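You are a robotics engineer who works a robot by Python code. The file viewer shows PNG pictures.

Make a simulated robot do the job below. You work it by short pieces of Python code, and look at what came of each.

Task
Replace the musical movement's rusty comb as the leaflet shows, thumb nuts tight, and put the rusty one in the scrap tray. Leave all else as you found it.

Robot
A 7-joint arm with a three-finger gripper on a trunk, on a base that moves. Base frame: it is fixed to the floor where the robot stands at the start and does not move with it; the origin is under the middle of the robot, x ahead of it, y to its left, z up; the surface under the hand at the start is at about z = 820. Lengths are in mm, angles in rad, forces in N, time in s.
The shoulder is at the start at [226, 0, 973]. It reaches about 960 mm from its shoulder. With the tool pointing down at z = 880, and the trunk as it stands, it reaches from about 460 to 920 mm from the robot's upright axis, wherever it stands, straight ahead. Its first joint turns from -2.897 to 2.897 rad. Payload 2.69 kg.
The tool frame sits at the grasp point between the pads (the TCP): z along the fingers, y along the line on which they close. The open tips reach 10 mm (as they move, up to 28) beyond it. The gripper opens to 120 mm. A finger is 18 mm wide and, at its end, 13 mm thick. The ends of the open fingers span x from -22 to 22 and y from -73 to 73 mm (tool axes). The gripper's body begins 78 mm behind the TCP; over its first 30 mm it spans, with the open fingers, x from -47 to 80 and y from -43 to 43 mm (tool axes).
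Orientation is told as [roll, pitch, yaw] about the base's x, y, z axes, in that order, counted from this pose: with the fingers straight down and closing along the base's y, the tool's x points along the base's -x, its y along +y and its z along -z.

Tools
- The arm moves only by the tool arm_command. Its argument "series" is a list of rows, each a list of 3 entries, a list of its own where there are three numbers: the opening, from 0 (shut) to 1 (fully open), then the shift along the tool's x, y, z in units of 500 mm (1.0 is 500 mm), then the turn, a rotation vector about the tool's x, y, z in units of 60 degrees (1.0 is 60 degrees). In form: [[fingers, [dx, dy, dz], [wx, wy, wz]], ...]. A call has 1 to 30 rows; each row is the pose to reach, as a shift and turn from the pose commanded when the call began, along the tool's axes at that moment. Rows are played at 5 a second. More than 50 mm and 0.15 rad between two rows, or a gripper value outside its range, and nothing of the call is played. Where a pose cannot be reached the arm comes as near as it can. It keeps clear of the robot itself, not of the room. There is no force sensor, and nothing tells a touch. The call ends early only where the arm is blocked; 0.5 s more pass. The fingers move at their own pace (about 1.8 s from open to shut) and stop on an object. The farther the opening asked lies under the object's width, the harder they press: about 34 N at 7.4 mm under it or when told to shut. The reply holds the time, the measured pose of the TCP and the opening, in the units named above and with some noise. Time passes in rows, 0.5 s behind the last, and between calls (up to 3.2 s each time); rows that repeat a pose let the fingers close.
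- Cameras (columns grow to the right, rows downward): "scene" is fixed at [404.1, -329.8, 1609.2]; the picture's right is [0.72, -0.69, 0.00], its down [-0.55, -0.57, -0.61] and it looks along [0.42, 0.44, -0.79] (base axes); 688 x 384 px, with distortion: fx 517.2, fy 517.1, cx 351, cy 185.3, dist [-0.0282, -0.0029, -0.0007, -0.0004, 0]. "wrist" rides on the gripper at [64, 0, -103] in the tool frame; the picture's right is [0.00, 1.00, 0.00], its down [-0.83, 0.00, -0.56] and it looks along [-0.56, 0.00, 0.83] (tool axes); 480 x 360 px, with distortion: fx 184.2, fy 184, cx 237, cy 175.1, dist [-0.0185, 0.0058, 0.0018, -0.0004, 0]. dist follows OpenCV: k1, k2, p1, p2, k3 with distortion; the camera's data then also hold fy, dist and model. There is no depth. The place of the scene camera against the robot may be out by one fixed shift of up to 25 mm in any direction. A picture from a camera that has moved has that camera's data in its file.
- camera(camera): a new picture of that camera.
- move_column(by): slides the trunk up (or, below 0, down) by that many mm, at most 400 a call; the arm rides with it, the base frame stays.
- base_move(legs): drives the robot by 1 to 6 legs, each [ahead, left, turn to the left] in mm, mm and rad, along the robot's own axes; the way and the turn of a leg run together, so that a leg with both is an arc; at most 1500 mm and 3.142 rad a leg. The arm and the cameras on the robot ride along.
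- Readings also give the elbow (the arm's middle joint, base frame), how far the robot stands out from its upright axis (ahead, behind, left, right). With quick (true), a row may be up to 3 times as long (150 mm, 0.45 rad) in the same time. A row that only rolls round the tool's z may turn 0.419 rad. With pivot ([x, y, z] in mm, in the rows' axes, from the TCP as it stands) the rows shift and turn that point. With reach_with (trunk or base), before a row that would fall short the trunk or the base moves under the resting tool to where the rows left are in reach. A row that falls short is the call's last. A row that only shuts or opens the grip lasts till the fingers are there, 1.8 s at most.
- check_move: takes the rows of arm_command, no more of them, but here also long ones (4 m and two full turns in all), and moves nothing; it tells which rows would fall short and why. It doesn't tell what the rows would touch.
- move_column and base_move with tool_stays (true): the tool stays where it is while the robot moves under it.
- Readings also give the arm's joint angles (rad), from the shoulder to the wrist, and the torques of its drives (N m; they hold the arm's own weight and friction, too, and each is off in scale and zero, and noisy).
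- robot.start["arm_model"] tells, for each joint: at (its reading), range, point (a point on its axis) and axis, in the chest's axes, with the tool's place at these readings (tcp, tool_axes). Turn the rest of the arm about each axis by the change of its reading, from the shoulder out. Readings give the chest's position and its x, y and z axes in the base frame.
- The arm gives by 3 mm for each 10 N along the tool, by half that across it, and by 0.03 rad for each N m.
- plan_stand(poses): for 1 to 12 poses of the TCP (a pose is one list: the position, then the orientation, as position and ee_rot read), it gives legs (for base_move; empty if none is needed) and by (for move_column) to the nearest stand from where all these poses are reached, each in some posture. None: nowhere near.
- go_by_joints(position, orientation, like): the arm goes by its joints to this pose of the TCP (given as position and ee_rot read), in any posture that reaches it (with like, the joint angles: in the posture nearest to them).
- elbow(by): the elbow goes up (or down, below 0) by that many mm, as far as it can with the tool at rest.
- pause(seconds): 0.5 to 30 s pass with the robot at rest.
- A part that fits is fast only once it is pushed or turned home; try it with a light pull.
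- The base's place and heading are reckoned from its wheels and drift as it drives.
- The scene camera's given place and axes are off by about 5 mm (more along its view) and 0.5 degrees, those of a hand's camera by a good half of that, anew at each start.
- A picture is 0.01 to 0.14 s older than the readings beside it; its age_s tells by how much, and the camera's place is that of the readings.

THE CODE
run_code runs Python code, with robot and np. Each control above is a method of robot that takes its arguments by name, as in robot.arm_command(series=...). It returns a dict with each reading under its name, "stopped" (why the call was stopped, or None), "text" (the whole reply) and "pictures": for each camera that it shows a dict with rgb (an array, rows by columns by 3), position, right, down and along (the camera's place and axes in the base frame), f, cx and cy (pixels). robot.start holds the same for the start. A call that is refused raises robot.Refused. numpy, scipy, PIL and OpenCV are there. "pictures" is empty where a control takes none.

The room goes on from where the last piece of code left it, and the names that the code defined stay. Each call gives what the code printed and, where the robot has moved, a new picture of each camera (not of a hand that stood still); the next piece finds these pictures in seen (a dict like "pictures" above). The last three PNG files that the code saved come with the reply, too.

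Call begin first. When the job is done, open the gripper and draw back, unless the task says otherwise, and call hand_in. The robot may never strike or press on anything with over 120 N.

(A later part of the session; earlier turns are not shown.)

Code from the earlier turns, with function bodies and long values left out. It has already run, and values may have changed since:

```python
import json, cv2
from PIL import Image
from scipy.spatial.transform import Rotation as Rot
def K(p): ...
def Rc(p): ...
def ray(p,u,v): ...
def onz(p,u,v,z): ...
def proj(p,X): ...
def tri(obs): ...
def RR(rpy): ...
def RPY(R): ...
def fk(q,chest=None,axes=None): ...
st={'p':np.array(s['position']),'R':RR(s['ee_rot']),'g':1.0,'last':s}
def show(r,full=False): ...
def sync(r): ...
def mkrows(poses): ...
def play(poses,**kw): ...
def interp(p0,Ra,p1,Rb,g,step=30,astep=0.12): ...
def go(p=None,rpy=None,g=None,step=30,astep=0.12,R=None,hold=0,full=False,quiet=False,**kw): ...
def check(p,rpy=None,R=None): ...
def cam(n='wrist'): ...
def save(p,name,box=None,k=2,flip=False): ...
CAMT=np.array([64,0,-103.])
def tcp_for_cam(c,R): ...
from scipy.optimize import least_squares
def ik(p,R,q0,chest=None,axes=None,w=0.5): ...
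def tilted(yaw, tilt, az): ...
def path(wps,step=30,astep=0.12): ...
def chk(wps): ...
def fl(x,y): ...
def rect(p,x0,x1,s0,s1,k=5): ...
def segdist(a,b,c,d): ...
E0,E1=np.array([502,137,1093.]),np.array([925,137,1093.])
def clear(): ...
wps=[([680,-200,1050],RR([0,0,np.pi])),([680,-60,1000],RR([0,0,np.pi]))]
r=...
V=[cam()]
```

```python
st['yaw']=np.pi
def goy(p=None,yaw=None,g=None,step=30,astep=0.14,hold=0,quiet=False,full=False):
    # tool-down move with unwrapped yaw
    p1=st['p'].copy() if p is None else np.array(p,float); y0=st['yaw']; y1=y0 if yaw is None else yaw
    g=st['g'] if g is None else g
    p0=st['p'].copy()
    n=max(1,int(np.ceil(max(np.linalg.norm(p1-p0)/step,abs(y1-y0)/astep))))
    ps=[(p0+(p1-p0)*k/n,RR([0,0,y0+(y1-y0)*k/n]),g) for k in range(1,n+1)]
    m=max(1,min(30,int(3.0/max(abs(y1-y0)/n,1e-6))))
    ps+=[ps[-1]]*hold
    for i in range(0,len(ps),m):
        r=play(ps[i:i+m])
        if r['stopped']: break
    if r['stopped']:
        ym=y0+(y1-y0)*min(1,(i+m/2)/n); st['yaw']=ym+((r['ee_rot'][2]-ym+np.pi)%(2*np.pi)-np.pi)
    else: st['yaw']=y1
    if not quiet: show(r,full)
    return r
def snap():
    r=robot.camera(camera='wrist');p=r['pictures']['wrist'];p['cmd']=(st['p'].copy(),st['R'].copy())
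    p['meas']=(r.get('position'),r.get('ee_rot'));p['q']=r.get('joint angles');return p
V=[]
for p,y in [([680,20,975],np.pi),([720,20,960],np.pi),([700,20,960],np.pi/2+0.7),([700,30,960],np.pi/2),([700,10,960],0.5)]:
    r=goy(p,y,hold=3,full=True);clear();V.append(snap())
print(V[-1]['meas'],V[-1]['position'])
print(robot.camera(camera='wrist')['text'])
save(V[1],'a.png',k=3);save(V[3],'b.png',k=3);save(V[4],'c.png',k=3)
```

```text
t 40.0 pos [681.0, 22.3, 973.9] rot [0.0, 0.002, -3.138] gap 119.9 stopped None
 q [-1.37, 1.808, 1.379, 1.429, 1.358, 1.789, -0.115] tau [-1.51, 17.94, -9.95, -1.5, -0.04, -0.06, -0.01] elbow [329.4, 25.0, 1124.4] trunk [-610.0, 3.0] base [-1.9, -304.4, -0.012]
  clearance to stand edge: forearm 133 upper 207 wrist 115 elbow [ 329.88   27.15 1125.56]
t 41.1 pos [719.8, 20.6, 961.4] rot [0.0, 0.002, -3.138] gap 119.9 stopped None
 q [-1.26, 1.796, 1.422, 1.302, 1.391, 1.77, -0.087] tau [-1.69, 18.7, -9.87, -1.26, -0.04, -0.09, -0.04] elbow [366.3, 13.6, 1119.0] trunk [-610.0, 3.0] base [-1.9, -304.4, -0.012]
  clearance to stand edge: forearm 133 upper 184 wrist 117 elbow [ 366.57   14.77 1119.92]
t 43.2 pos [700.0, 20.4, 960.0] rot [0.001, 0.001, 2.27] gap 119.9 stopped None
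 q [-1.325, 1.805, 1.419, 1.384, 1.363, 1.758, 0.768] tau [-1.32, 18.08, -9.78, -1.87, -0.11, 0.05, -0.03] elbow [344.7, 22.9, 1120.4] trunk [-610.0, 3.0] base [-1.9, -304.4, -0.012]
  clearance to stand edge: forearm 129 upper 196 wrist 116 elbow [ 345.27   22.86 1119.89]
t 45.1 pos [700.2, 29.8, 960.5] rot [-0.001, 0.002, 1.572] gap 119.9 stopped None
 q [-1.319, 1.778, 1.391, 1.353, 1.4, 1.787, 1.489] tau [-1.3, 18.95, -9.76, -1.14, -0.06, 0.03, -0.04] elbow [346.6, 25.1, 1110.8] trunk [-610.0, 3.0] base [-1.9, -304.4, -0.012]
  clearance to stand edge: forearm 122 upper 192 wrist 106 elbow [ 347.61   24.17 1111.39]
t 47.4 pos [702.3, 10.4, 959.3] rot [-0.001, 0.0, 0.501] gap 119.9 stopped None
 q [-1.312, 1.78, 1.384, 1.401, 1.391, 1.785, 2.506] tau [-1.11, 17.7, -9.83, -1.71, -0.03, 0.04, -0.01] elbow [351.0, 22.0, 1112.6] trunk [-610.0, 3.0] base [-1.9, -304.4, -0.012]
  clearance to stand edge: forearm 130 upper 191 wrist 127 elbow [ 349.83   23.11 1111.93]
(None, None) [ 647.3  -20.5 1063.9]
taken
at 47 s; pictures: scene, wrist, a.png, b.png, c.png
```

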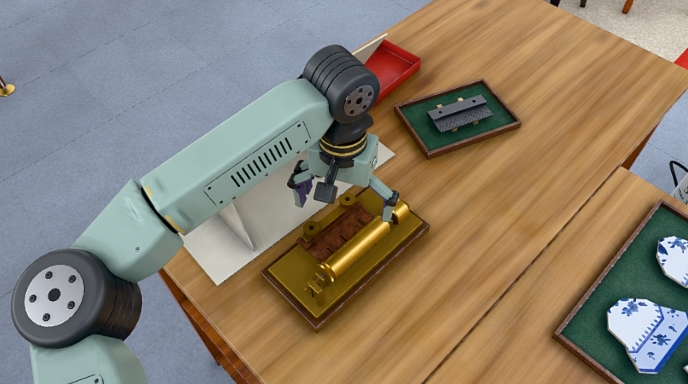

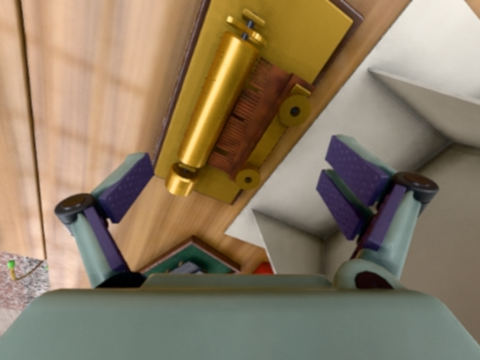

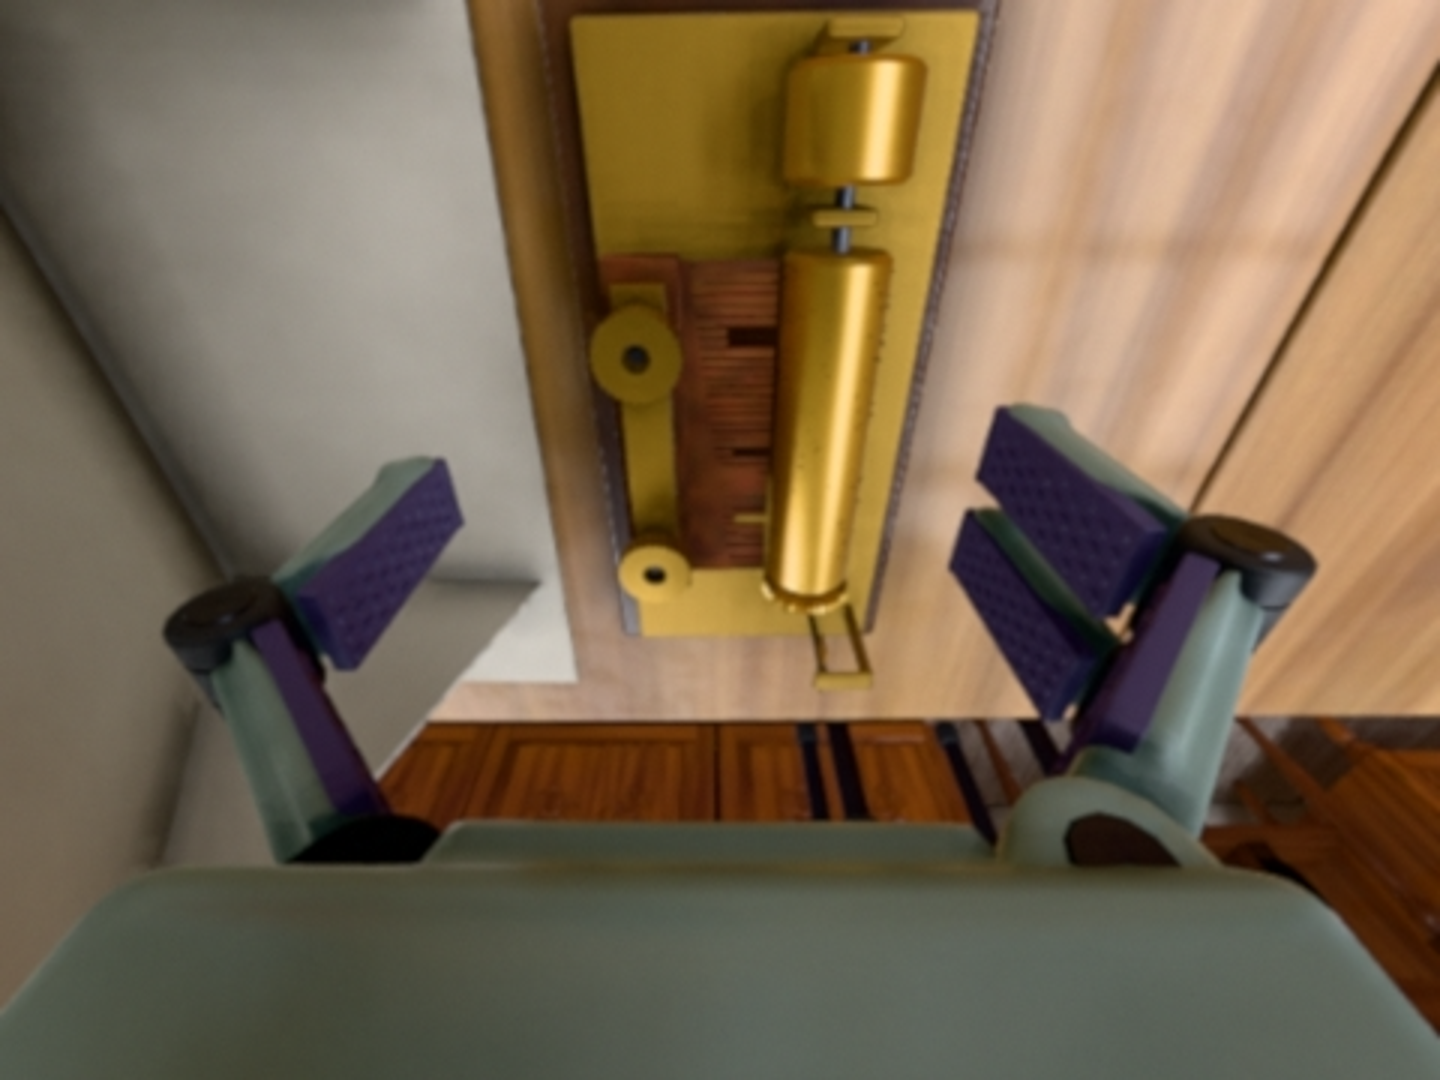

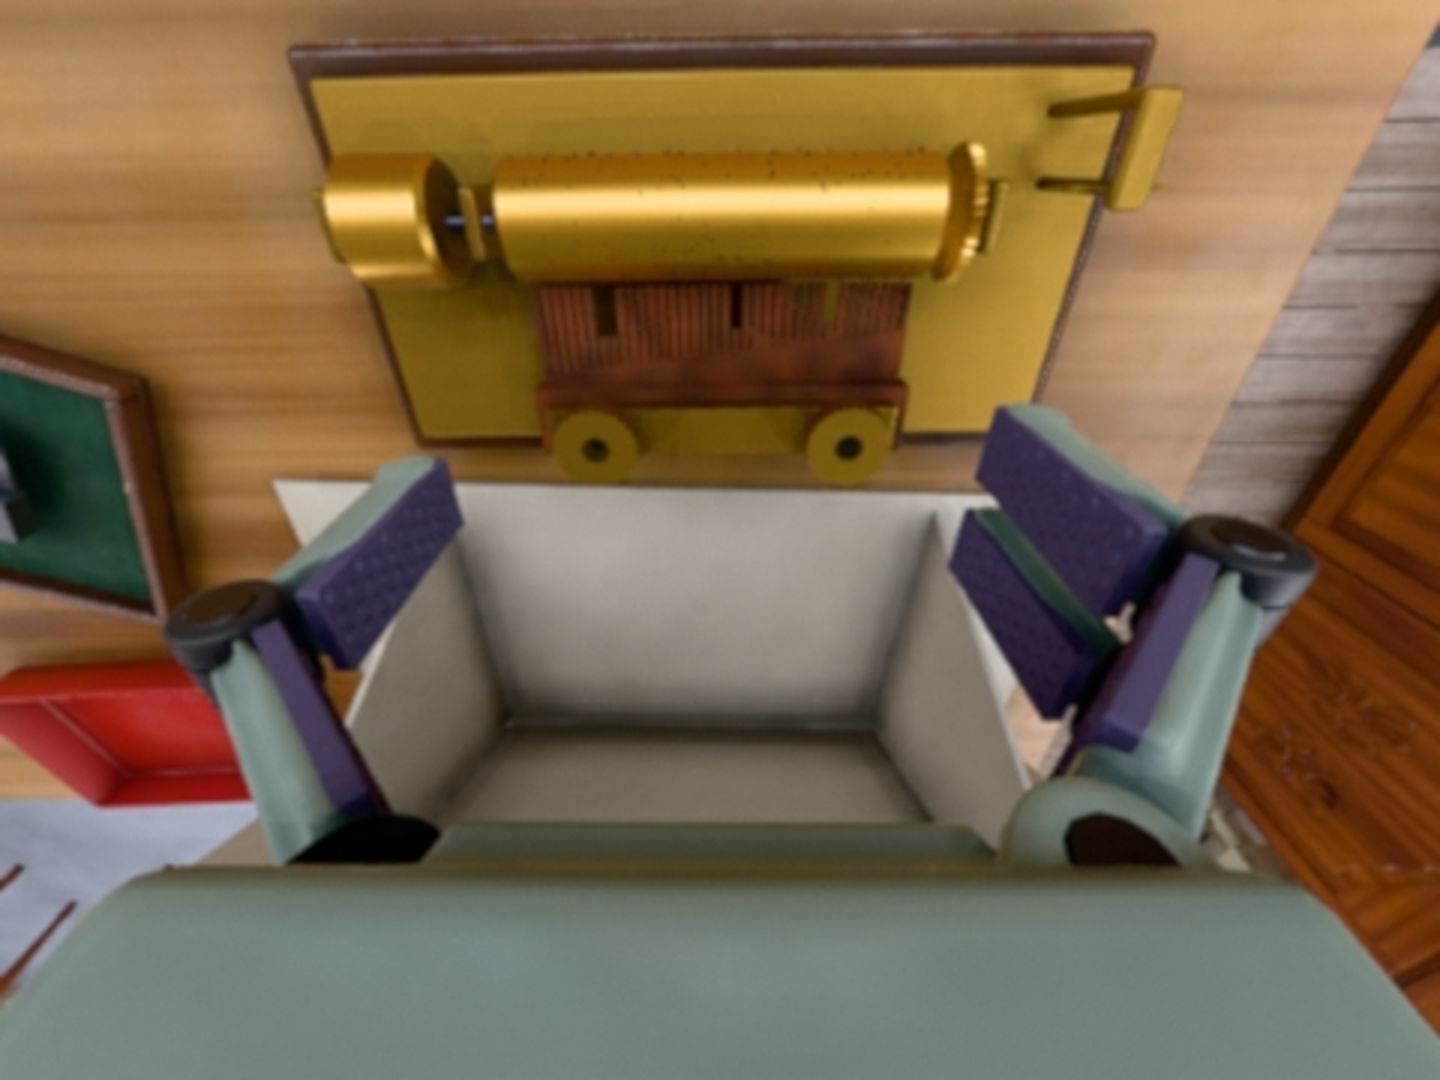

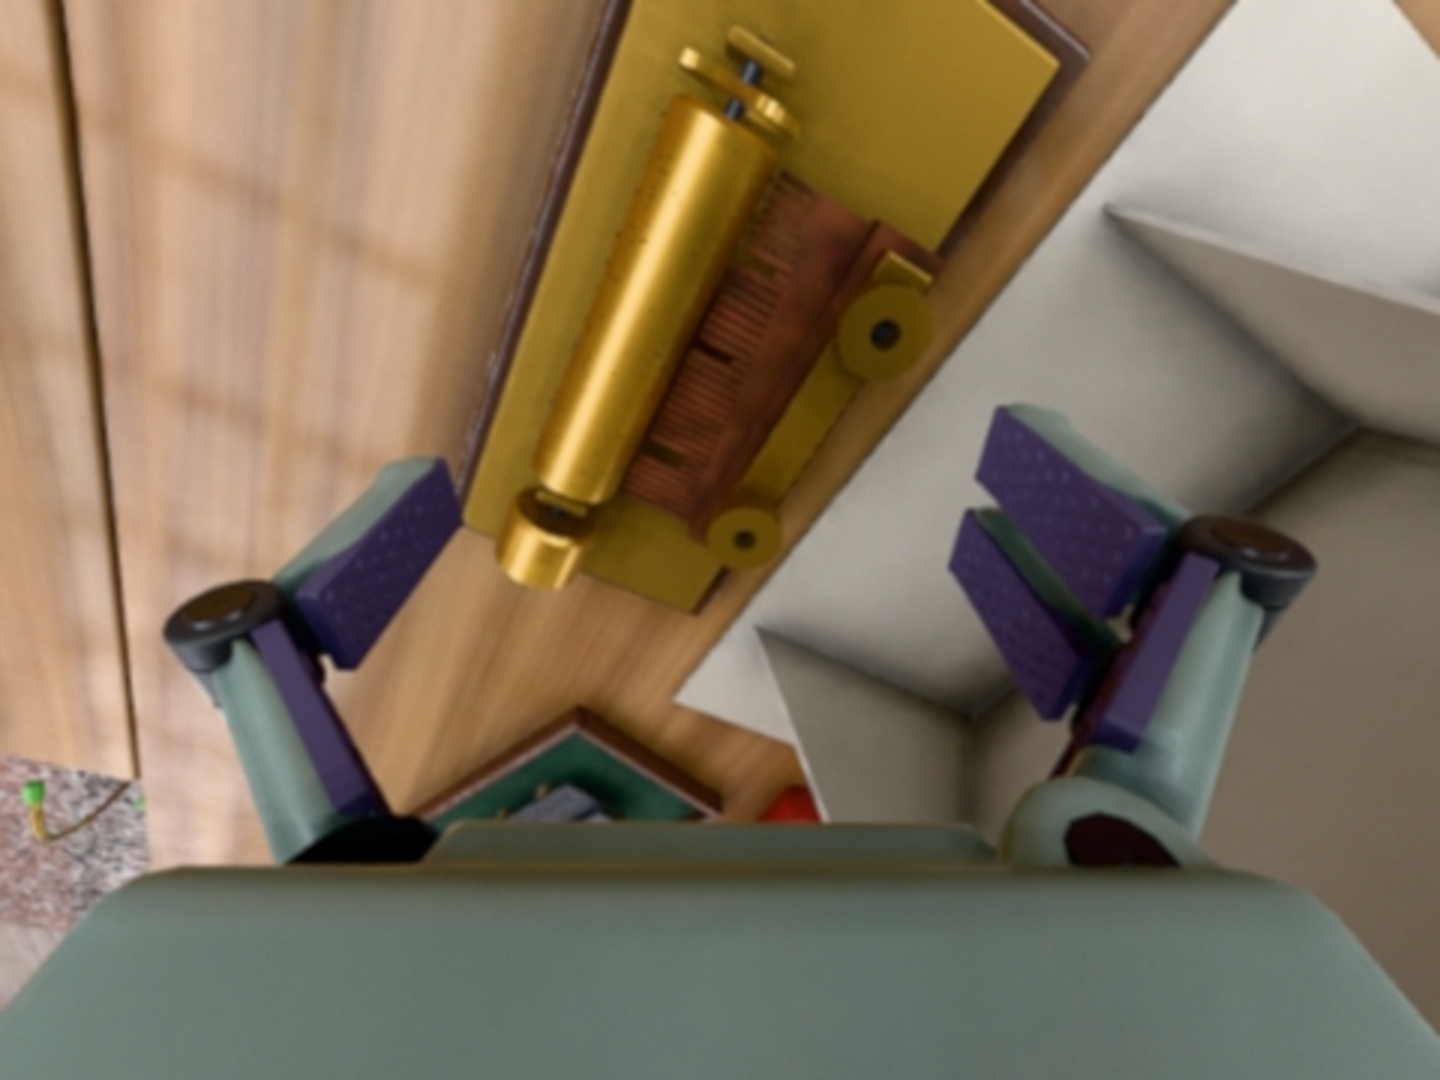

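```python
def u3(x,y,k=3): return ((x+.5)/k-.5,(y+.5)/k-.5)
F={'nutA':[(1,654,575),(3,849,447),(4,884,333)],'nutB':[(1,635,358),(3,595,449),(4,744,539)],
 'plate_fr':[(1,978,12),(3,312,80),(4,465,523)],'plate_fl':[(1,572,16),(3,420,438),(4,696,610)],
 'combback_near_in':[(1,692,572),(3,905,382),(4,877,222)],'combback_far_in':[(1,678,255),(3,541,383)],
 'bar_near_in':[(3,895,406),(4,890,252)],'bar_far_in':[(1,664,284),(3,550,408)],'standcorner':[(3,274,481),(4,676,700)],'gov':[(1,817,686),(3,1138,208)],'plinth_fr':[(3,290,48),(4,458,522)]}
for n,o in F.items():
    X,e=tri([(V[i],*u3(x,y)) for i,x,y in o]);print(n,X,e)
for v in V: print(v['cmd'][0], v['position'], v['cmd'][1].T@(v['position']-v['cmd'][0]), Rot.from_matrix(v['cmd'][1].T@Rc(v)).as_euler('xyz',degrees=True))
for i in range(4):
    r=robot.pause(seconds=0.5);print(r['position'],r['ee_rot'],r['finger_gap'],r['joint angles'],r['joint torques']);print('    ',cam()['position'])
```

```text
nutA [658.6   40.82 906.95] [array([0.4, 0.3]), array([-1.2,  0.1]), array([ 0.8, -0.7])]
nutB [737.46  42.29 907.13] [array([0.4, 0.4]), array([-1.1,  0.3]), array([ 0.5, -0.6])]
plate_fr [820.74 -53.07 855.65] [array([-0.4,  0.7]), array([-1.3,  0.9]), array([-0.4, -0.8])]
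plate_fl [819.22  62.64 854.86] [array([-1.8,  0.3]), array([0.7, 0.1]), array([-1.3, -0. ])]
combback_near_in [635.93  29.2  878.07] [array([-0.4,  1. ]), array([-2.1, -0.4]), array([ 0.3, -1.3])]
combback_far_in [760.1   31.82 874.99] [array([-0.2,  0.2]), array([-0.2, -0.2])]
bar_near_in [641.93  31.87 896.2 ] [array([-0.2,  0.6]), array([-0.5, -0.5])]
bar_far_in [754.06  35.42 889.04] [array([-0.3,  0.2]), array([-0.2, -0.3])]
standcorner [913.95  98.91 828.86] [array([-0.2,  0.9]), array([-0.4, -0.5])]
gov [591.37 -25.76 900.76] [array([-0.5,  0.5]), array([-0.5, -1.1])]
plinth_fr [824.61 -58.48 853.16] [array([1. , 4.2]), array([-2., -1.])]
[680.  20. 975.] [ 746.3   22.4 1077. ] [  66.3   -2.4 -102. ] [-33.69   0.07  89.55]
[720.  20. 960.] [ 785.    21.  1063.2] [  65.    -1.  -103.2] [-33.79  -0.08  89.57]
[700.  20. 960.] [ 740.8  -27.6 1062.8] [  62.69   -0.54 -102.8 ] [-33.68  -0.1   89.66]
[700.  30. 960.] [ 700.4  -33.2 1063.3] [  63.2   -0.4 -103.3] [-33.6   -0.07  89.55]
[700.  10. 960.] [ 647.3  -20.5 1063.9] [  60.87   -1.5  -103.9 ] [-33.76  -0.06  89.76]
[702.3, 10.5, 959.3] [-0.001, 0.0, 0.503] 119.9 [-1.312, 1.78, 1.384, 1.401, 1.391, 1.785, 2.506] [-1.25, 18.04, -9.89, -1.52, -0.02, 0.04, 0.01]
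     [ 647.3  -20.5 1063.9]
[702.2, 10.5, 959.3] [-0.001, 0.0, 0.503] 119.9 [-1.312, 1.78, 1.384, 1.401, 1.391, 1.785, 2.506] [-1.06, 18.19, -9.69, -1.61, 0.0, 0.04, 0.01]
     [ 647.3  -20.5 1064. ]
[702.2, 10.5, 959.3] [-0.001, 0.0, 0.503] 119.9 [-1.312, 1.78, 1.384, 1.401, 1.391, 1.785, 2.506] [-1.24, 18.08, -9.83, -1.69, -0.03, 0.04, 0.01]
     [ 647.3  -20.5 1064. ]
[702.2, 10.5, 959.3] [-0.001, 0.0, 0.503] 119.9 [-1.312, 1.78, 1.384, 1.401, 1.389, 1.785, 2.506] [-1.27, 18.1, -9.65, -1.49, 0.0, 0.04, 0.02]
     [ 647.3  -20.5 1063.9]
at 49 s; pictures: scene, wrist
```

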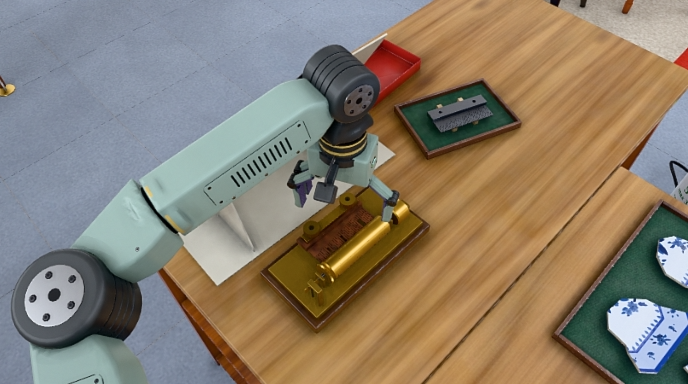

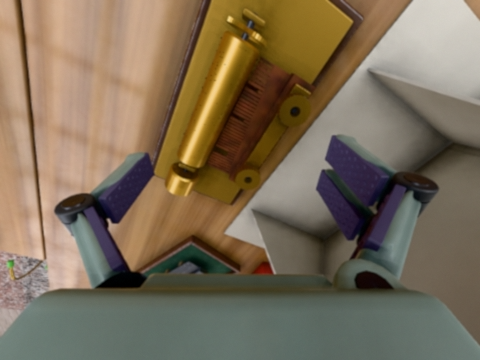

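```python
def snap():
    r=robot.pause(seconds=0.5);st['last']=r
    p=cam();p['tp']=np.array(r['position']);p['tR']=RR(r['ee_rot']);p['gap']=r['finger_gap'];return p
V2=[]
def v(): V2.append(snap())
v()
goy([640,25,940],0.25);v()
goy([590,20,940],0.25);v()
go([640,0,950],R=tilted(0.25,0.35,0));v()
go([670,20,940],R=RR([0,0,0.25]))
goy([700,25,935],np.pi/2);v()
go([700,10,945],R=tilted(np.pi/2,0.35,np.pi/2));v()
go([700,20,940],R=RR([0,0,np.pi/2]))
goy([730,30,935],np.pi);v()
goy([790,20,940],np.pi);v()
goy([720,0,940],4.0,full=True);clear();v()
goy([700,0,940],4.712,full=True);clear();v()
goy([660,20,940],np.pi,full=True);clear();v()
def sheet(ims,name,cols=2,k=1.5,box=None):
    L=[]
    for p in ims:
        im=Image.fromarray(p['rgb'])
        if box: im=im.crop(box)
        L.append(np.array(im.resize((int(im.width*k),int(im.height*k)),Image.BICUBIC)))
    while len(L)%cols: L.append(np.zeros_like(L[0]))
    Image.fromarray(np.vstack([np.hstack(L[i:i+cols]) for i in range(0,len(L),cols)])).save(name)
sheet(V2[:4],'a.png',k=2,box=(80,0,400,280));sheet(V2[4:8],'b.png',k=2,box=(80,0,400,280));sheet(V2[8:],'c.png',k=2,box=(80,0,400,280))
```

```text
t 51.0 pos [641.9, 25.9, 939.1] rot [-0.002, -0.001, 0.249] gap 119.9 stopped None
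t 52.4 pos [591.0, 20.1, 940.0] rot [0.0, -0.003, 0.25] gap 119.9 stopped None
t 53.9 pos [642.2, -0.9, 948.8] rot [-0.089, -0.338, 0.267] gap 119.9 stopped None
t 55.6 pos [670.5, 20.0, 940.1] rot [0.001, 0.003, 0.253] gap 119.9 stopped None
t 58.1 pos [700.1, 25.2, 937.4] rot [0.006, -0.001, 1.569] gap 119.9 stopped None
t 59.6 pos [702.2, 11.1, 945.3] rot [-0.003, -0.352, 1.567] gap 119.9 stopped None
t 61.1 pos [700.9, 21.5, 941.8] rot [0.0, -0.002, 1.57] gap 119.9 stopped None
t 63.9 pos [729.1, 30.7, 936.1] rot [-0.002, 0.0, -3.142] gap 119.9 stopped None
t 65.4 pos [791.0, 20.8, 938.0] rot [0.0, -0.005, 3.136] gap 119.9 stopped None
t 67.9 pos [721.8, -0.0, 940.0] rot [0.002, 0.001, -2.279] gap 119.9 stopped None
 q [-1.272, 1.927, 1.621, 1.377, 1.213, 1.588, -0.965] tau [-1.61, 18.43, -9.86, -3.17, 0.03, -0.11, -0.03] elbow [357.9, 3.8, 1155.0] trunk [-610.0, 3.0] base [-1.9, -304.4, -0.012]
  clearance to stand edge: forearm 151 upper 203 wrist 137 elbow [ 359.75    5.46 1154.52]
t 70.0 pos [700.1, 0.9, 940.3] rot [-0.002, 0.002, -1.569] gap 119.9 stopped None
 q [-1.339, 1.946, 1.614, 1.463, 1.194, 1.569, -1.693] tau [-0.96, 17.41, -9.89, -3.63, 0.06, -0.11, 0.06] elbow [336.3, 9.6, 1163.0] trunk [-610.0, 3.0] base [-1.9, -304.4, -0.012]
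  clearance to stand edge: forearm 152 upper 218 wrist 138 elbow [ 338.65   10.81 1163.93]
t 73.3 pos [660.2, 20.4, 938.7] rot [0.0, 0.0, 3.139] gap 119.9 stopped None
 q [-1.452, 1.834, 1.475, 1.55, 1.307, 1.669, -0.126] tau [-1.02, 16.6, -9.94, -2.46, -0.17, 0.07, -0.03] elbow [300.8, 34.1, 1129.7] trunk [-610.0, 3.0] base [-1.9, -304.4, -0.012]
  clearance to stand edge: forearm 127 upper 228 wrist 117 elbow [ 303.15   32.6  1130.53]
at 74 s; pictures: scene, wrist, a.png, b.png, c.png
```

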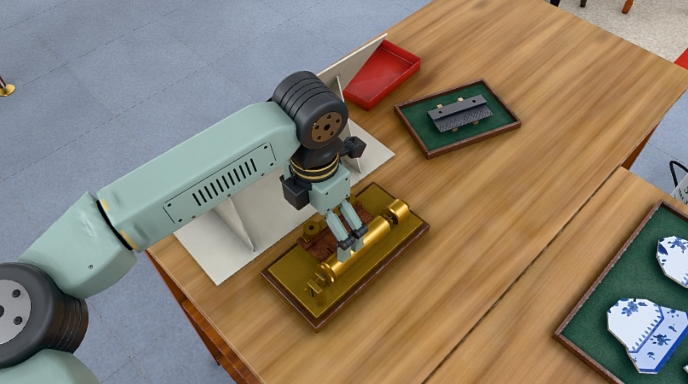

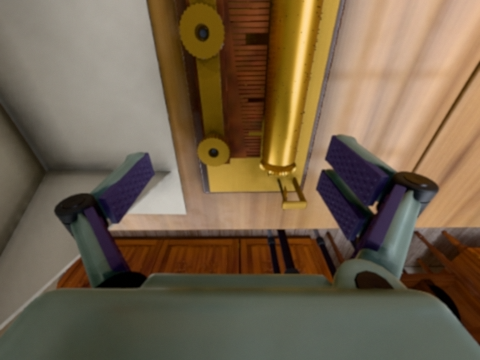

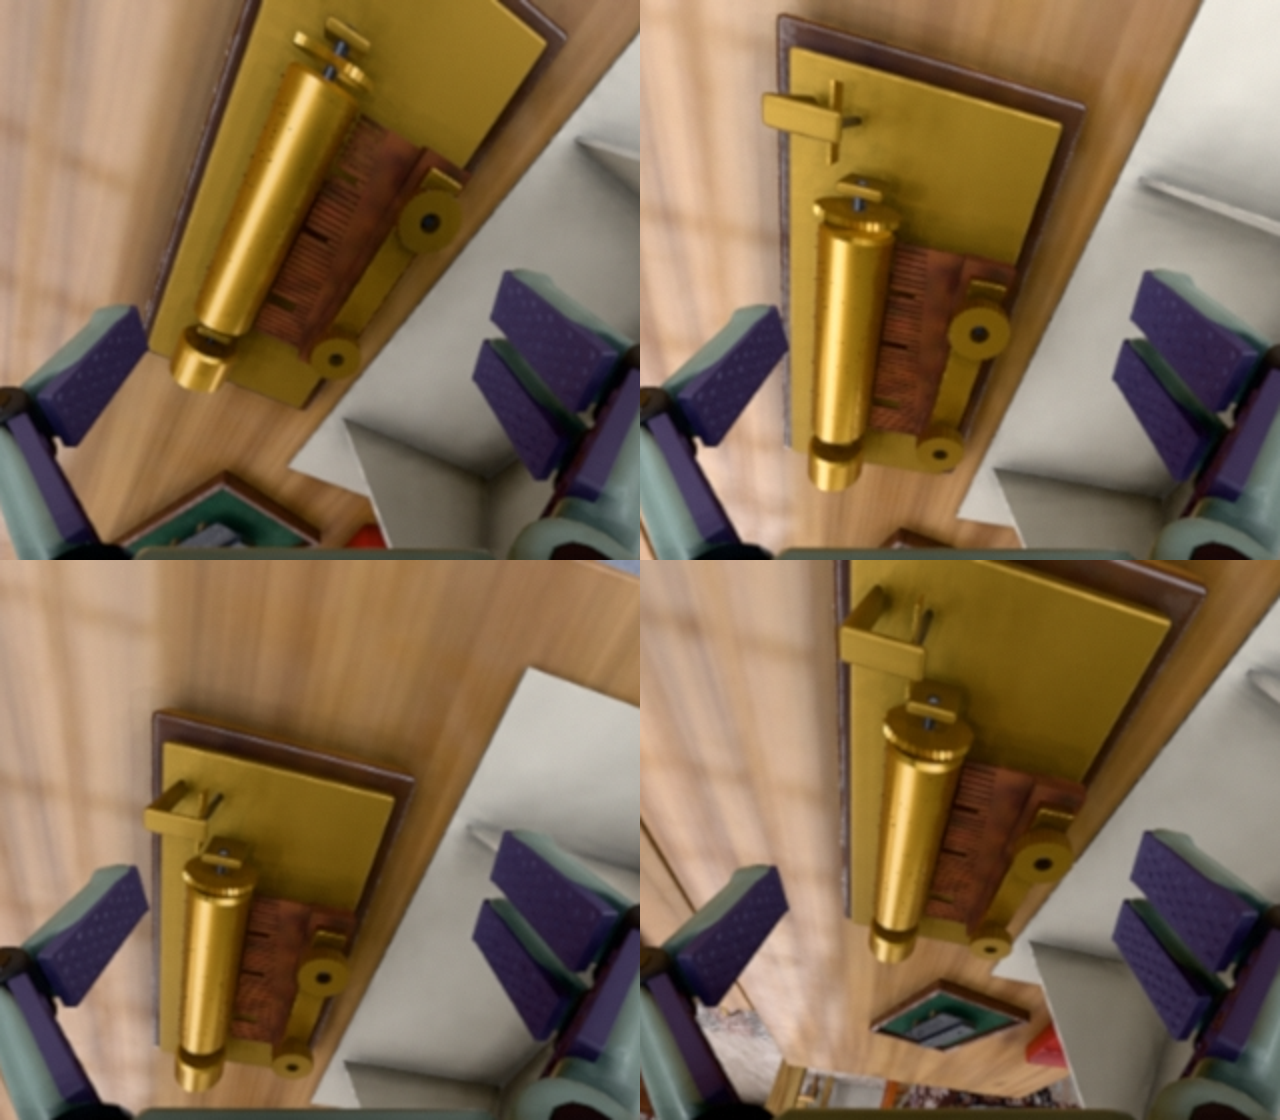

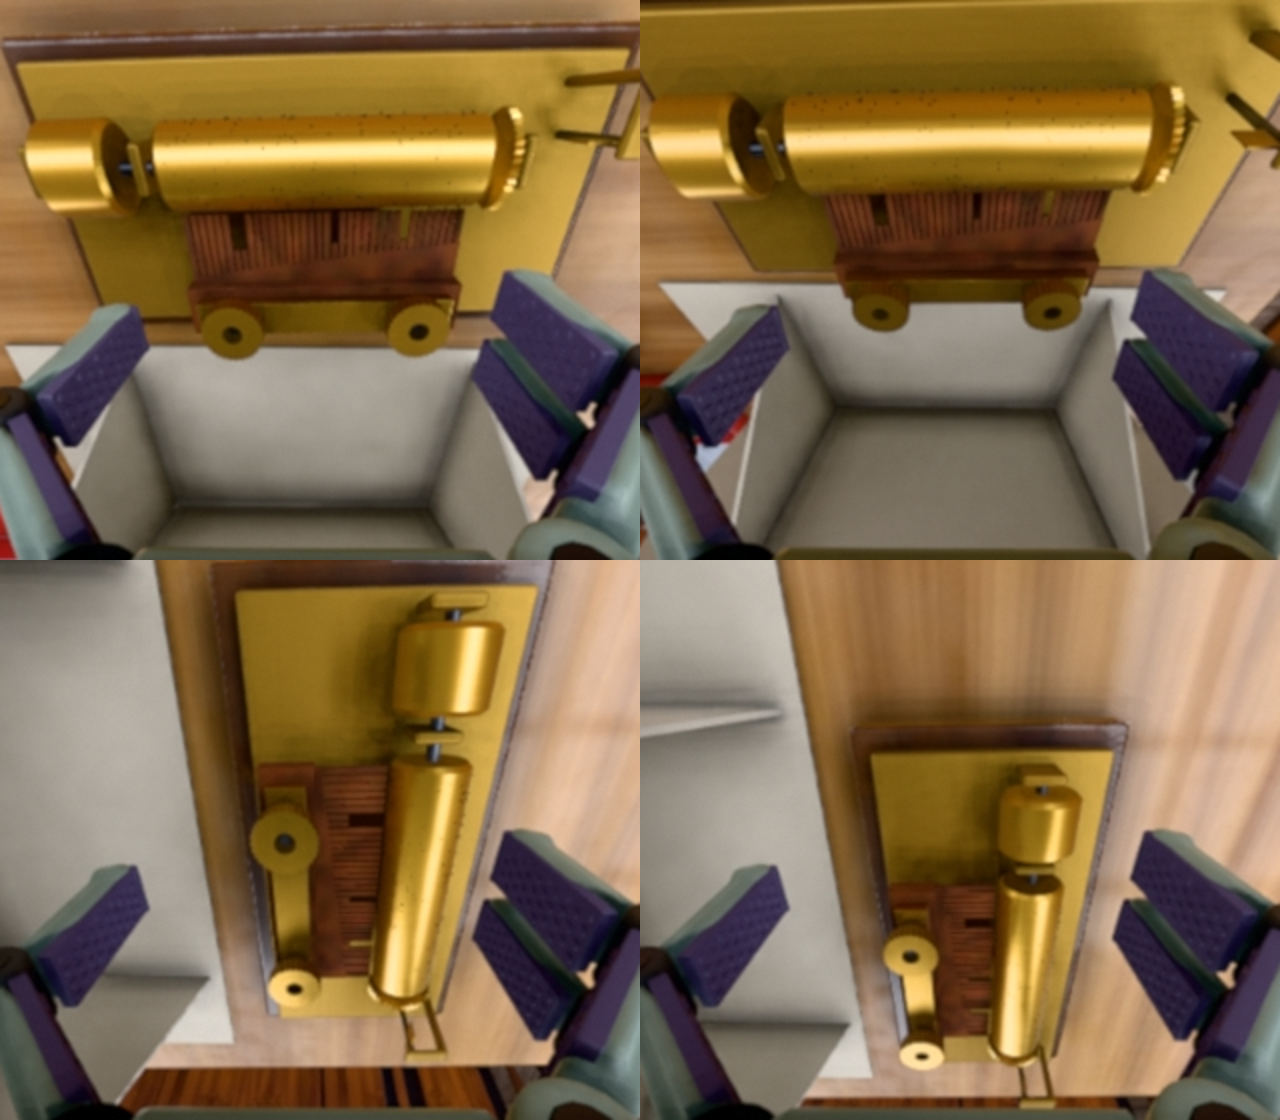

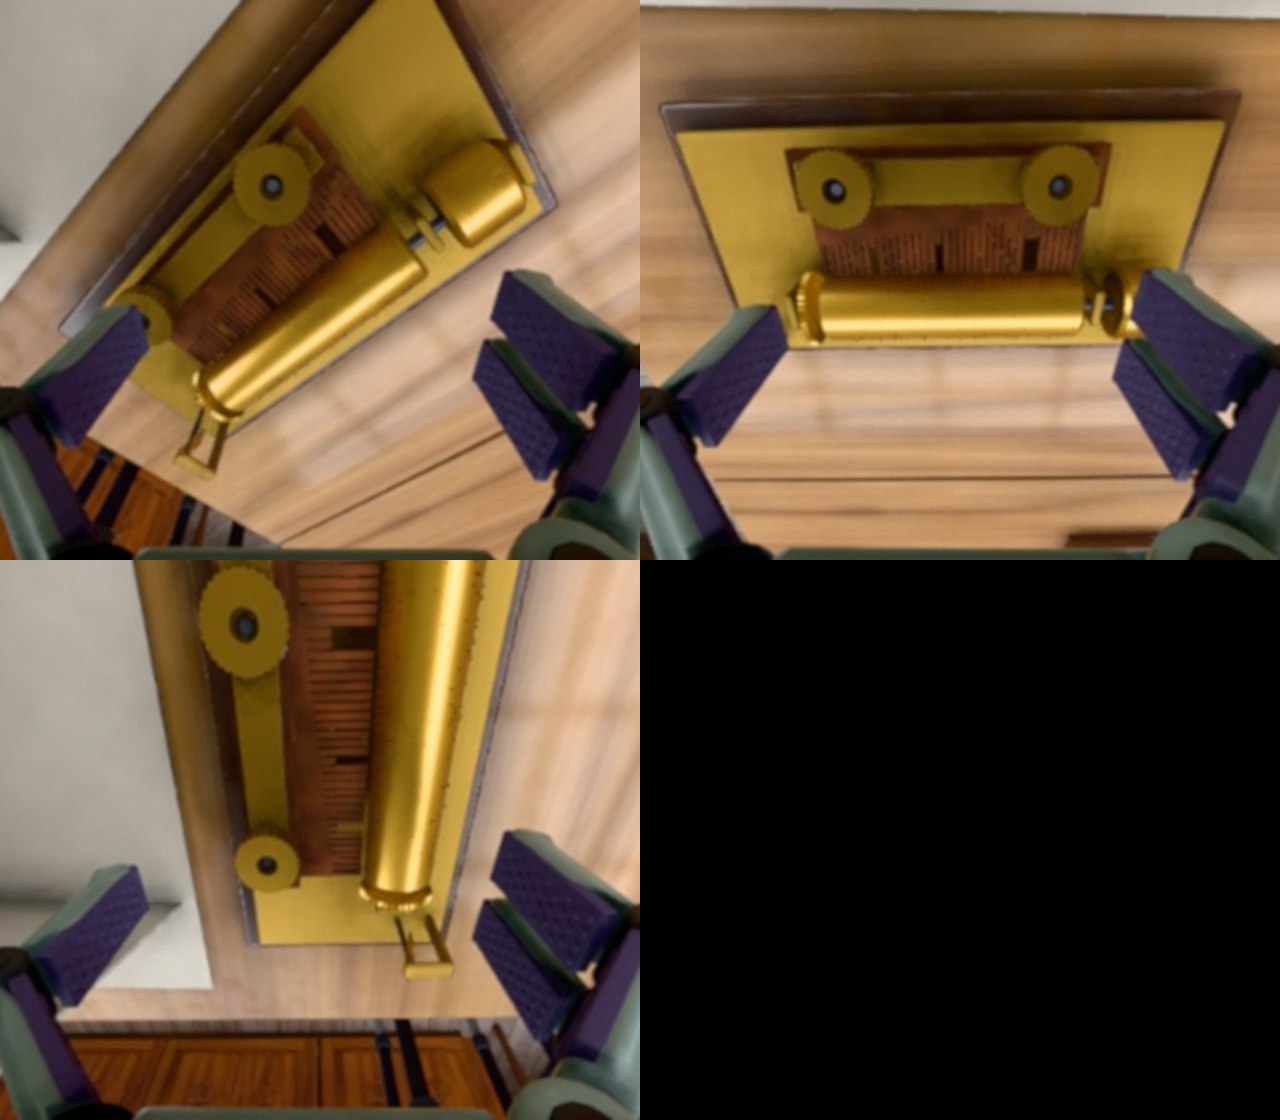

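```python
from scipy import ndimage as ndi
def ortho(p,c,w,h,z,k=6):
    xs=c[0]+(np.arange(int(w*k))+.5)/k-w/2; ys=c[1]-((np.arange(int(h*k))+.5)/k-h/2)
    X=np.stack(np.broadcast_arrays(xs[None,:],ys[:,None],z),-1).astype(float)
    uv=proj(p,X.reshape(-1,3)).reshape(len(ys),len(xs),2).astype(np.float32)
    return cv2.remap(p['rgb'],uv[...,0],uv[...,1],cv2.INTER_CUBIC),xs,ys
def hole(p,X,r=7,ring=(6.5,10)):
    c=np.array(X[:2],float)
    for it in range(3):
        im,xs,ys=ortho(p,c,24,24,X[2]);a=im[...,0].astype(float)
        d=np.hypot(xs[None]-c[0],ys[:,None]-c[1])
        bg=np.median(a[(d>ring[0])&(d<ring[1])]);lo=np.percentile(a[d<r],8)
        w=np.clip((bg-a)/(bg-lo+1e-6),0,1);w=np.clip((w-.25)/.3,0,1)*(d<r)
        if w.sum()<1: return None
        c=np.array([(w*xs[None]).sum(),(w*ys[:,None]).sum()])/w.sum()
    return proj(p,[c[0],c[1],X[2]])[0],np.sqrt(w.sum()/36/np.pi)*2,c
def edgefit(p,A,B,fn,half=3.5,n=14):
    # sub-pixel edge between 3D pts A,B (in a horizontal plane); returns pts on plane
    A=np.array(A,float);B=np.array(B,float);t=(B-A)/np.linalg.norm(B-A);nn=np.array([-t[1],t[0],0]);o=np.arange(-half,half,.1)
    f=fn(p['rgb'].astype(np.float32));out=[]
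    for a in np.linspace(0,1,n):
        X=A+(B-A)*a+o[:,None]*nn;uv=proj(p,X).astype(np.float32)
        if uv.min()<1 or uv[:,0].max()>478 or uv[:,1].max()>270: continue
        pr=cv2.remap(f,uv[None,:,0].copy(),uv[None,:,1].copy(),cv2.INTER_CUBIC)[0]
        g=np.abs(ndi.gaussian_filter1d(pr,4,order=1));i=g.argmax()
        if 2<i<len(o)-3: out.append(X[i])
    return np.array(out)
def line2(P):
    for it in range(2):
        c=P.mean(0);d=np.linalg.svd(P-c)[2][0];e=np.abs((P-c)@np.array([-d[1],d[0],0]))
        if it==0: P=P[e<=max(np.percentile(e,80),.15)]
    return c,d,e.max()
yel=lambda a:a[...,1]-0.7*a[...,2]
def corner(p,C,d1,d2,L=22):
    C=np.array(C,float);d1=np.array(d1,float);d2=np.array(d2,float)
    P1=edgefit(p,C+4*d1,C+L*d1,yel);P2=edgefit(p,C+4*d2,C+L*d2,yel)
    if len(P1)<10 or len(P2)<10: return None
    c1,a1,e1=line2(P1);c2,a2,e2=line2(P2)
    if max(e1,e2)>.35: return None
    t=np.linalg.lstsq(np.c_[a1,-a2],c2-c1,rcond=None)[0];X=c1+t[0]*a1
    if np.linalg.norm(X-C)>4.5: return None
    return proj(p,X)[0]
def occl(uv):
    u,v=uv
    return v>265 or v<3 or u<3 or u>476 or (u<160 and v>146) or (u>312 and v>130)
LM={'A':[658.6,40.8,907],'B':[737.5,42.3,907],'fr':[820.7,-53,855],'fl':[819,62.6,855],'nr':[578,-57,855],'nl':[576,58.5,855]}
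print(tri([(V2[1],80+(793-640)/2,47/2),(V2[2],80+164/2,(743-560)/2),(V2[4],80+630/2,49/2)]),tri([(V2[1],80+(1061-640)/2,124/2),(V2[2],80+394/2,(797-560)/2),(V2[9],80+(679-640)/2,132/2)]))
def getobs(views,LM):
    obs=[]
    for i,p in enumerate(views):
        for n in 'AB':
            uv=proj(p,LM[n])[0]
            if occl(uv): continue
            h=hole(p,LM[n])
            if h is not None: obs.append((i,n,h[0]))
        for n,(a,b) in dict(fr=(-1,1),fl=(-1,-1),nr=(1,1),nl=(1,-1)).items():
            if occl(proj(p,LM[n])[0]): continue
            c=corner(p,LM[n],[a,a*.018,0],[-b*.018,b,0])
            if c is not None: obs.append((i,n,c))
    return obs
obs=getobs(V2,LM)
for n in LM:
    o=[(V2[i],*uv) for i,m,uv in obs if m==n]
    if len(o)>1: print(n,[i for i,m,uv in obs if m==n],*tri(o))
for p in V2[:4]: print(p['tR'].T@(p['position']-p['tp']),Rot.from_matrix(p['tR'].T@Rc(p)).as_euler('xyz',degrees=True))
```

```text
(array([577.28, -57.26, 856.2 ]), [array([-0.6,  0.1]), array([0.8, 0.1]), array([ 0.4, -0.5])]) (array([575.13,  57.  , 851.89]), [array([-0.7,  0.2]), array([-0.4,  0. ]), array([-1.1, -1.2])])
A [0, 1, 2, 3, 4, 5, 6, 7, 9, 10] [658.15  41.07 905.65] [array([ 0.7, -2. ]), array([-0.1, -0.2]), array([ 0.1, -0. ]), array([-1.5,  0.4]), array([-0.5, -1.7]), array([-0.,  1.]), array([-0. ,  0.3]), array([-0.5,  0.8]), array([ 0.2, -1.2]), array([-0.9, -1.3])]
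B [0, 1, 2, 3, 4, 5, 6, 7, 8, 9, 10] [737.38  42.55 905.63] [array([ 0.6, -1.7]), array([ 0.2, -0.3]), array([ 0.2, -0.1]), array([-1. ,  0.2]), array([-1.2, -1.7]), array([0.4, 1. ]), array([0.4, 0.5]), array([-0.6,  1. ]), array([ 0.3, -0.1]), array([ 0.3, -1.1]), array([-1.5, -3.2])]
fr [5, 6, 7] [822.78 -55.11 853.03] [array([0.4, 0. ]), array([ 0.6, -0.6]), array([-0.3,  0.2])]
fl [6, 7, 9] [820.86  61.84 853.4 ] [array([ 0.2, -0.7]), array([0.1, 0.4]), array([ 0. , -0.4])]
nl [0, 1, 2, 3, 9, 10] [574.33  57.39 853.6 ] [array([ 0.7, -1.6]), array([-0.3, -0.1]), array([-0.3,  0.1]), array([-2.2,  0.9]), array([-0.7, -1.3]), array([-0.7,  0. ])]
[  63.04   -0.8  -104.7 ] [-33.76  -0.01  89.85]
[  63.04   -0.55 -103.34] [-33.82  -0.01  89.76]
[  63.1    -1.56 -103.33] [-33.77  -0.06  89.68]
[  63.68    1.12 -103.59] [-33.72   0.18  89.7 ]
at 74 s; pictures: none, as the robot has not moved
```

```python
cm=[([700,10,960],RR([0,0,.5])),([640,25,940],RR([0,0,.25])),([590,20,940],RR([0,0,.25])),([640,0,950],tilted(.25,.35,0)),([700,25,935],RR([0,0,np.pi/2])),([700,10,945],tilted(np.pi/2,.35,np.pi/2)),([730,30,935],RR([0,0,np.pi])),([790,20,940],RR([0,0,np.pi])),([720,0,940],RR([0,0,4.])),([700,0,940],RR([0,0,4.712])),([660,20,940],RR([0,0,np.pi]))]
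for p,c in zip(V2,cm): p['cmd']=(np.array(c[0],float),c[1])
RM=np.array([[0,1,0],[-.83,0,-.5577],[-.5577,0,.83]]).T; RM=Rot.from_matrix(RM).as_matrix()
def posed(p,src,h):
    if src=='cam': R=Rc(p)@RM.T;R=Rot.from_matrix(R).as_matrix();t=np.array(p['position'])-R@CAMT
    elif src=='tcp': t,R=p['tp'],p['tR']
    else: t,R=p['cmd']
    C=R@Rot.from_rotvec(h[3:6]).as_matrix()@RM
    q=dict(p);q['position']=t+R@(CAMT+h[:3]);q['right'],q['down'],q['along']=C.T;return q
def BA(views,obs,LM,src):
    names=[n for n in LM if sum(m==n for _,m,_ in obs)>1];obs=[o for o in obs if o[1] in names]
    x0=np.r_[np.zeros(6),np.concatenate([LM[n] for n in names])]
    def f(x):
        Q=[posed(p,src,x[:6]) for p in views]
        return np.r_[np.concatenate([proj(Q[i],x[6+3*names.index(n):9+3*names.index(n)])[0]-uv for i,n,uv in obs]),x[:3]/3*.3,x[3:6]/.006*.3]
    o=least_squares(f,x0,loss='soft_l1',f_scale=.5);e=f(o.x)[:-6].reshape(-1,2)
    print(src,'rms',np.sqrt((e**2).mean()).round(2),'h',o.x[:3],np.degrees(o.x[3:6]),{n:o.x[6+3*k:9+3*k].round(1).tolist() for k,n in enumerate(names)})
    print('   per view',[e[[o_[0]==i for o_ in obs]].mean(0).round(1).tolist() for i in range(len(views))])
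    return o.x
for src in ('cam','tcp','cmd'): BA(V2,obs,LM,src)
for p in V2:
    R=Rc(p)@RM.T;t=p['position']-R@CAMT
    print('cam-cmd',t-p['cmd'][0],'tcp-cmd',p['tp']-p['cmd'][0],'rot',Rot.from_matrix(R@p['cmd'][1].T).as_rotvec()*1000,Rot.from_matrix(p['tR']@p['cmd'][1].T).as_rotvec()*1000)
```

```text
cam rms 0.52 h [ 1.42 -0.16  2.85] [ 0.06  0.07 -0.12] {'A': [657.8, 41.2, 901.0], 'B': [737.9, 43.1, 900.6], 'fr': [824.5, -55.2, 848.6], 'fl': [822.4, 63.1, 847.7], 'nl': [573.0, 57.6, 848.6]}
   per view [[0.6, -0.5], [0.2, 0.1], [0.3, -0.2], [-0.7, -0.4], [-0.9, -0.9], [0.2, 0.3], [0.1, 0.3], [-0.5, 0.2], [1.1, 0.7], [0.5, 0.2], [-0.7, -0.0]]
tcp rms 0.65 h [ 2.18 -1.48 -3.29] [-0.25  0.16 -0.36] {'A': [656.4, 41.1, 906.1], 'B': [737.1, 42.7, 905.8], 'fr': [823.6, -56.2, 853.9], 'fl': [821.7, 63.4, 852.7], 'nl': [571.1, 57.8, 852.1]}
   per view [[0.3, 0.1], [0.2, 0.0], [-0.6, -0.7], [0.9, 0.3], [-1.1, -0.0], [0.7, -0.0], [0.2, -0.8], [-0.0, 0.4], [-0.3, -0.1], [-0.6, 1.2], [-0.5, -0.4]]
cmd rms 0.6 h [ 0.68  0.57 -2.07] [ 0.44  0.35 -0.05] {'A': [655.9, 40.3, 905.8], 'B': [735.9, 41.8, 905.9], 'fr': [822.4, -56.2, 852.7], 'fl': [820.3, 61.8, 853.6], 'nl': [571.3, 57.0, 853.3]}
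   per view [[-0.1, 0.2], [0.7, 0.5], [-0.7, -0.1], [-0.5, -0.4], [0.1, 0.6], [-0.4, 0.1], [0.4, 1.1], [0.2, -0.6], [0.4, -0.7], [-0.5, -0.4], [0.2, -0.2]]
cam-cmd [3.13 0.27 0.84] tcp-cmd [ 2.2  0.5 -0.7] rot [-2.23  1.6   5.65] [-0.88 -0.48  3.  ]
cam-cmd [ 2.36  1.22 -0.56] tcp-cmd [ 1.5  1.3 -0.8] rot [-2.71  1.82  4.19] [-2.19  0.47  0.  ]
cam-cmd [ 2.07 -0.82  0.19] tcp-cmd [1.1 0.3 0. ] rot [-3.84  2.42  5.57] [-2.19  0.47  0.  ]
cam-cmd [ 1.23  0.92 -1.09] tcp-cmd [ 1.8 -0.8 -1.3] rot [-1.63  4.04  7.58] [-1.94  0.17  1.95]
cam-cmd [1.65 1.59 1.22] tcp-cmd [0.2 0.1 2.5] rot [-1.14  4.8   0.92] [ 0.02  7.   -4.8 ]
cam-cmd [ 2.88 -0.98 -0.64] tcp-cmd [2.3 1.  0.3] rot [-0.26 -5.62  0.4 ] [ 0.99 -2.82 -4.83]
cam-cmd [1.53 1.13 0.57] tcp-cmd [-0.9  0.8  1.1] rot [ 0.4  -2.16  1.68] [ 2.   -0.   -3.59]
cam-cmd [ 2.21  0.59 -1.79] tcp-cmd [ 1.1  0.7 -1.8] rot [ 2.78 -3.02  1.4 ] [ 2.   -1.   -4.59]
cam-cmd [ 2.14  2.24 -0.19] tcp-cmd [1.7 0.1 0.3] rot [ 2.46 -4.41  4.35] [ 0.86 -2.06  0.18]
cam-cmd [0.47 1.42 0.84] tcp-cmd [0.5 1.3 0.6] rot [ 4.1  -0.12  2.89] [2.   2.   0.19]
cam-cmd [ 1.69  0.79 -1.72] tcp-cmd [-0.1  0.4 -1.4] rot [ 0.61 -1.86  2.71] [ 0.    1.   -0.59]
at 74 s; pictures: none, as the robot has not moved
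```

```python
def srcs(p):
    R=Rot.from_matrix(Rc(p)@RM.T).as_matrix();t=np.array(p['position'])-R@CAMT
    return [(t,R),(p['tp'],p['tR']),p['cmd']]
def posed(p,src,h):
    S=srcs(p);w={'cam':(1,0,0),'tcp':(0,1,0),'cmd':(0,0,1)}.get(src,src);w=np.array(w,float)/sum(w)
    t=sum(a*x[0] for a,x in zip(w,S));Rb=S[2][1]
    R=Rb@Rot.from_rotvec(sum(a*Rot.from_matrix(Rb.T@x[1]).as_rotvec() for a,x in zip(w,S))).as_matrix()
    C=R@Rot.from_rotvec(h[3:6]).as_matrix()@RM
    q=dict(p);q['position']=t+R@(CAMT+h[:3]);q['right'],q['down'],q['along']=C.T;q['T']=(t,R);return q
for w in [(1,1,0),(1,0,1),(0,1,1),(1,1,1),(1,1,2)]: x=BA(V2,obs,LM,w)
```

```text
(1, 1, 0) rms 0.45 h [ 1.78 -0.67 -0.03] [-0.07  0.1  -0.2 ] {'A': [657.1, 41.2, 903.5], 'B': [737.5, 42.9, 903.2], 'fr': [823.8, -55.7, 851.2], 'fl': [821.9, 63.1, 850.5], 'nl': [572.2, 57.8, 850.4]}
   per view [[0.5, -0.3], [0.2, 0.1], [-0.1, -0.4], [0.1, -0.0], [-1.0, -0.4], [0.4, 0.1], [0.1, -0.3], [-0.3, 0.4], [0.3, 0.2], [-0.0, 0.6], [-0.7, -0.3]]
(1, 0, 1) rms 0.39 h [1.11 0.06 0.57] [ 0.23  0.21 -0.11] {'A': [656.8, 40.8, 903.2], 'B': [736.9, 42.4, 903.1], 'fr': [823.5, -55.6, 850.5], 'fl': [821.4, 62.6, 850.2], 'nl': [572.1, 57.3, 850.6]}
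   per view [[0.3, -0.1], [0.5, 0.3], [-0.2, -0.1], [-0.6, -0.4], [-0.3, -0.1], [-0.1, 0.2], [0.2, 0.7], [-0.1, -0.2], [0.9, 0.0], [0.0, -0.0], [-0.2, -0.1]]
(0, 1, 1) rms 0.36 h [ 1.14 -0.52 -2.7 ] [ 0.1   0.33 -0.23] {'A': [656.2, 40.7, 905.9], 'B': [736.5, 42.3, 905.8], 'fr': [822.9, -56.1, 853.6], 'fl': [820.9, 62.7, 853.5], 'nl': [571.2, 57.3, 852.8]}
   per view [[0.2, 0.1], [0.4, 0.3], [-0.6, -0.4], [0.2, -0.0], [-0.5, 0.2], [0.2, 0.0], [0.3, 0.1], [0.1, -0.0], [0.0, -0.6], [-0.4, 0.3], [-0.1, -0.4]]
(1, 1, 1) rms 0.31 h [ 1.37 -0.38 -0.65] [ 0.09  0.2  -0.18] {'A': [656.7, 40.9, 904.1], 'B': [737.0, 42.5, 904.0], 'fr': [823.4, -55.8, 851.7], 'fl': [821.4, 62.8, 851.4], 'nl': [571.9, 57.5, 851.2]}
   per view [[0.3, -0.1], [0.4, 0.3], [-0.3, -0.3], [-0.1, -0.2], [-0.6, -0.1], [0.2, 0.1], [0.2, 0.2], [-0.1, 0.0], [0.4, -0.1], [-0.1, 0.3], [-0.3, -0.2]]
(1, 1, 2) rms 0.32 h [ 1.14 -0.24 -0.96] [ 0.16  0.26 -0.17] {'A': [656.6, 40.8, 904.5], 'B': [736.7, 42.4, 904.4], 'fr': [823.2, -55.8, 852.0], 'fl': [821.1, 62.6, 851.7], 'nl': [571.7, 57.3, 851.7]}
   per view [[0.2, 0.0], [0.5, 0.3], [-0.4, -0.2], [-0.1, -0.2], [-0.4, 0.1], [0.1, 0.1], [0.3, 0.4], [-0.0, -0.1], [0.4, -0.3], [-0.2, 0.1], [-0.1, -0.2]]
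at 74 s; pictures: none, as the robot has not moved
```

```python
xx=BA(V2,obs,LM,(1,1,1));H=xx[:6].copy()
def cal(p): return posed(p,(1,1,1),H)
Q=[cal(p) for p in V2]
from PIL import ImageDraw
def zoom(p,c,hw=40,hh=30,k=8,gain=1.0,lines=(),ticks=True):
    if len(c)==3: c=proj(p,c)[0]
    u0=int(round(c[0]))-hw;v0=int(round(c[1]))-hh
    im=Image.fromarray(p['rgb']).crop((u0,v0,u0+2*hw,v0+2*hh)).resize((2*hw*k,2*hh*k),Image.BICUBIC)
    if gain!=1: im=Image.fromarray((255*(np.array(im)/255.)**(1/gain)).astype(np.uint8))
    d=ImageDraw.Draw(im)
    for L in lines:
        col=(0,255,255)
        if isinstance(L,tuple): L,col=L
        uv=(proj(p,L)-[u0,v0]+.5)*k
        if len(uv)==1: d.ellipse([uv[0,0]-2,uv[0,1]-2,uv[0,0]+2,uv[0,1]+2],fill=col)
        else: d.line([tuple(a) for a in uv],fill=col,width=1)
    if ticks:
        for u in range((u0+9)//10*10,u0+2*hw,10): x=(u-u0+.5)*k;d.line([(x,0),(x,6)],fill=(255,255,255));d.text((x+2,4),str(u),fill=(255,255,255))
        for v_ in range((v0+9)//10*10,v0+2*hh,10): y=(v_-v0+.5)*k;d.line([(0,y),(6,y)],fill=(255,255,255));d.text((8,y-5),str(v_),fill=(255,255,255))
    return np.array(im)
def grid(ims,name,cols=2):
    ims=list(ims)
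    while len(ims)%cols: ims.append(np.zeros_like(ims[0]))
    Image.fromarray(np.vstack([np.hstack(ims[i:i+cols]) for i in range(0,len(ims),cols)])).save(name)
A=np.array([656.7,40.9,904.]);B=np.array([737.,42.5,904.])
grid([zoom(Q[1],A+[-5,-5,-12],gain=1.4),zoom(Q[3],A+[-5,-5,-12],gain=1.4),zoom(Q[5],A+[-5,-5,-12],gain=1.4),zoom(Q[9],A+[-5,-5,-12],gain=1.4)],'a.png')
grid([zoom(Q[6],B+[5,-5,-12],gain=1.4),zoom(Q[7],B+[5,-5,-12],gain=1.4),zoom(Q[5],B+[5,-5,-12],gain=1.4),zoom(Q[8],B+[5,-5,-12],gain=1.4)],'b.png')
```

```text
(1, 1, 1) rms 0.31 h [ 1.37 -0.38 -0.65] [ 0.09  0.2  -0.18] {'A': [656.7, 40.9, 904.1], 'B': [737.0, 42.5, 904.0], 'fr': [823.4, -55.8, 851.7], 'fl': [821.4, 62.8, 851.4], 'nl': [571.9, 57.5, 851.2]}
   per view [[0.3, -0.1], [0.4, 0.3], [-0.3, -0.3], [-0.1, -0.2], [-0.6, -0.1], [0.2, 0.1], [0.2, 0.2], [-0.1, 0.0], [0.4, -0.1], [-0.1, 0.3], [-0.3, -0.2]]
at 74 s; pictures: a.png, b.png
```

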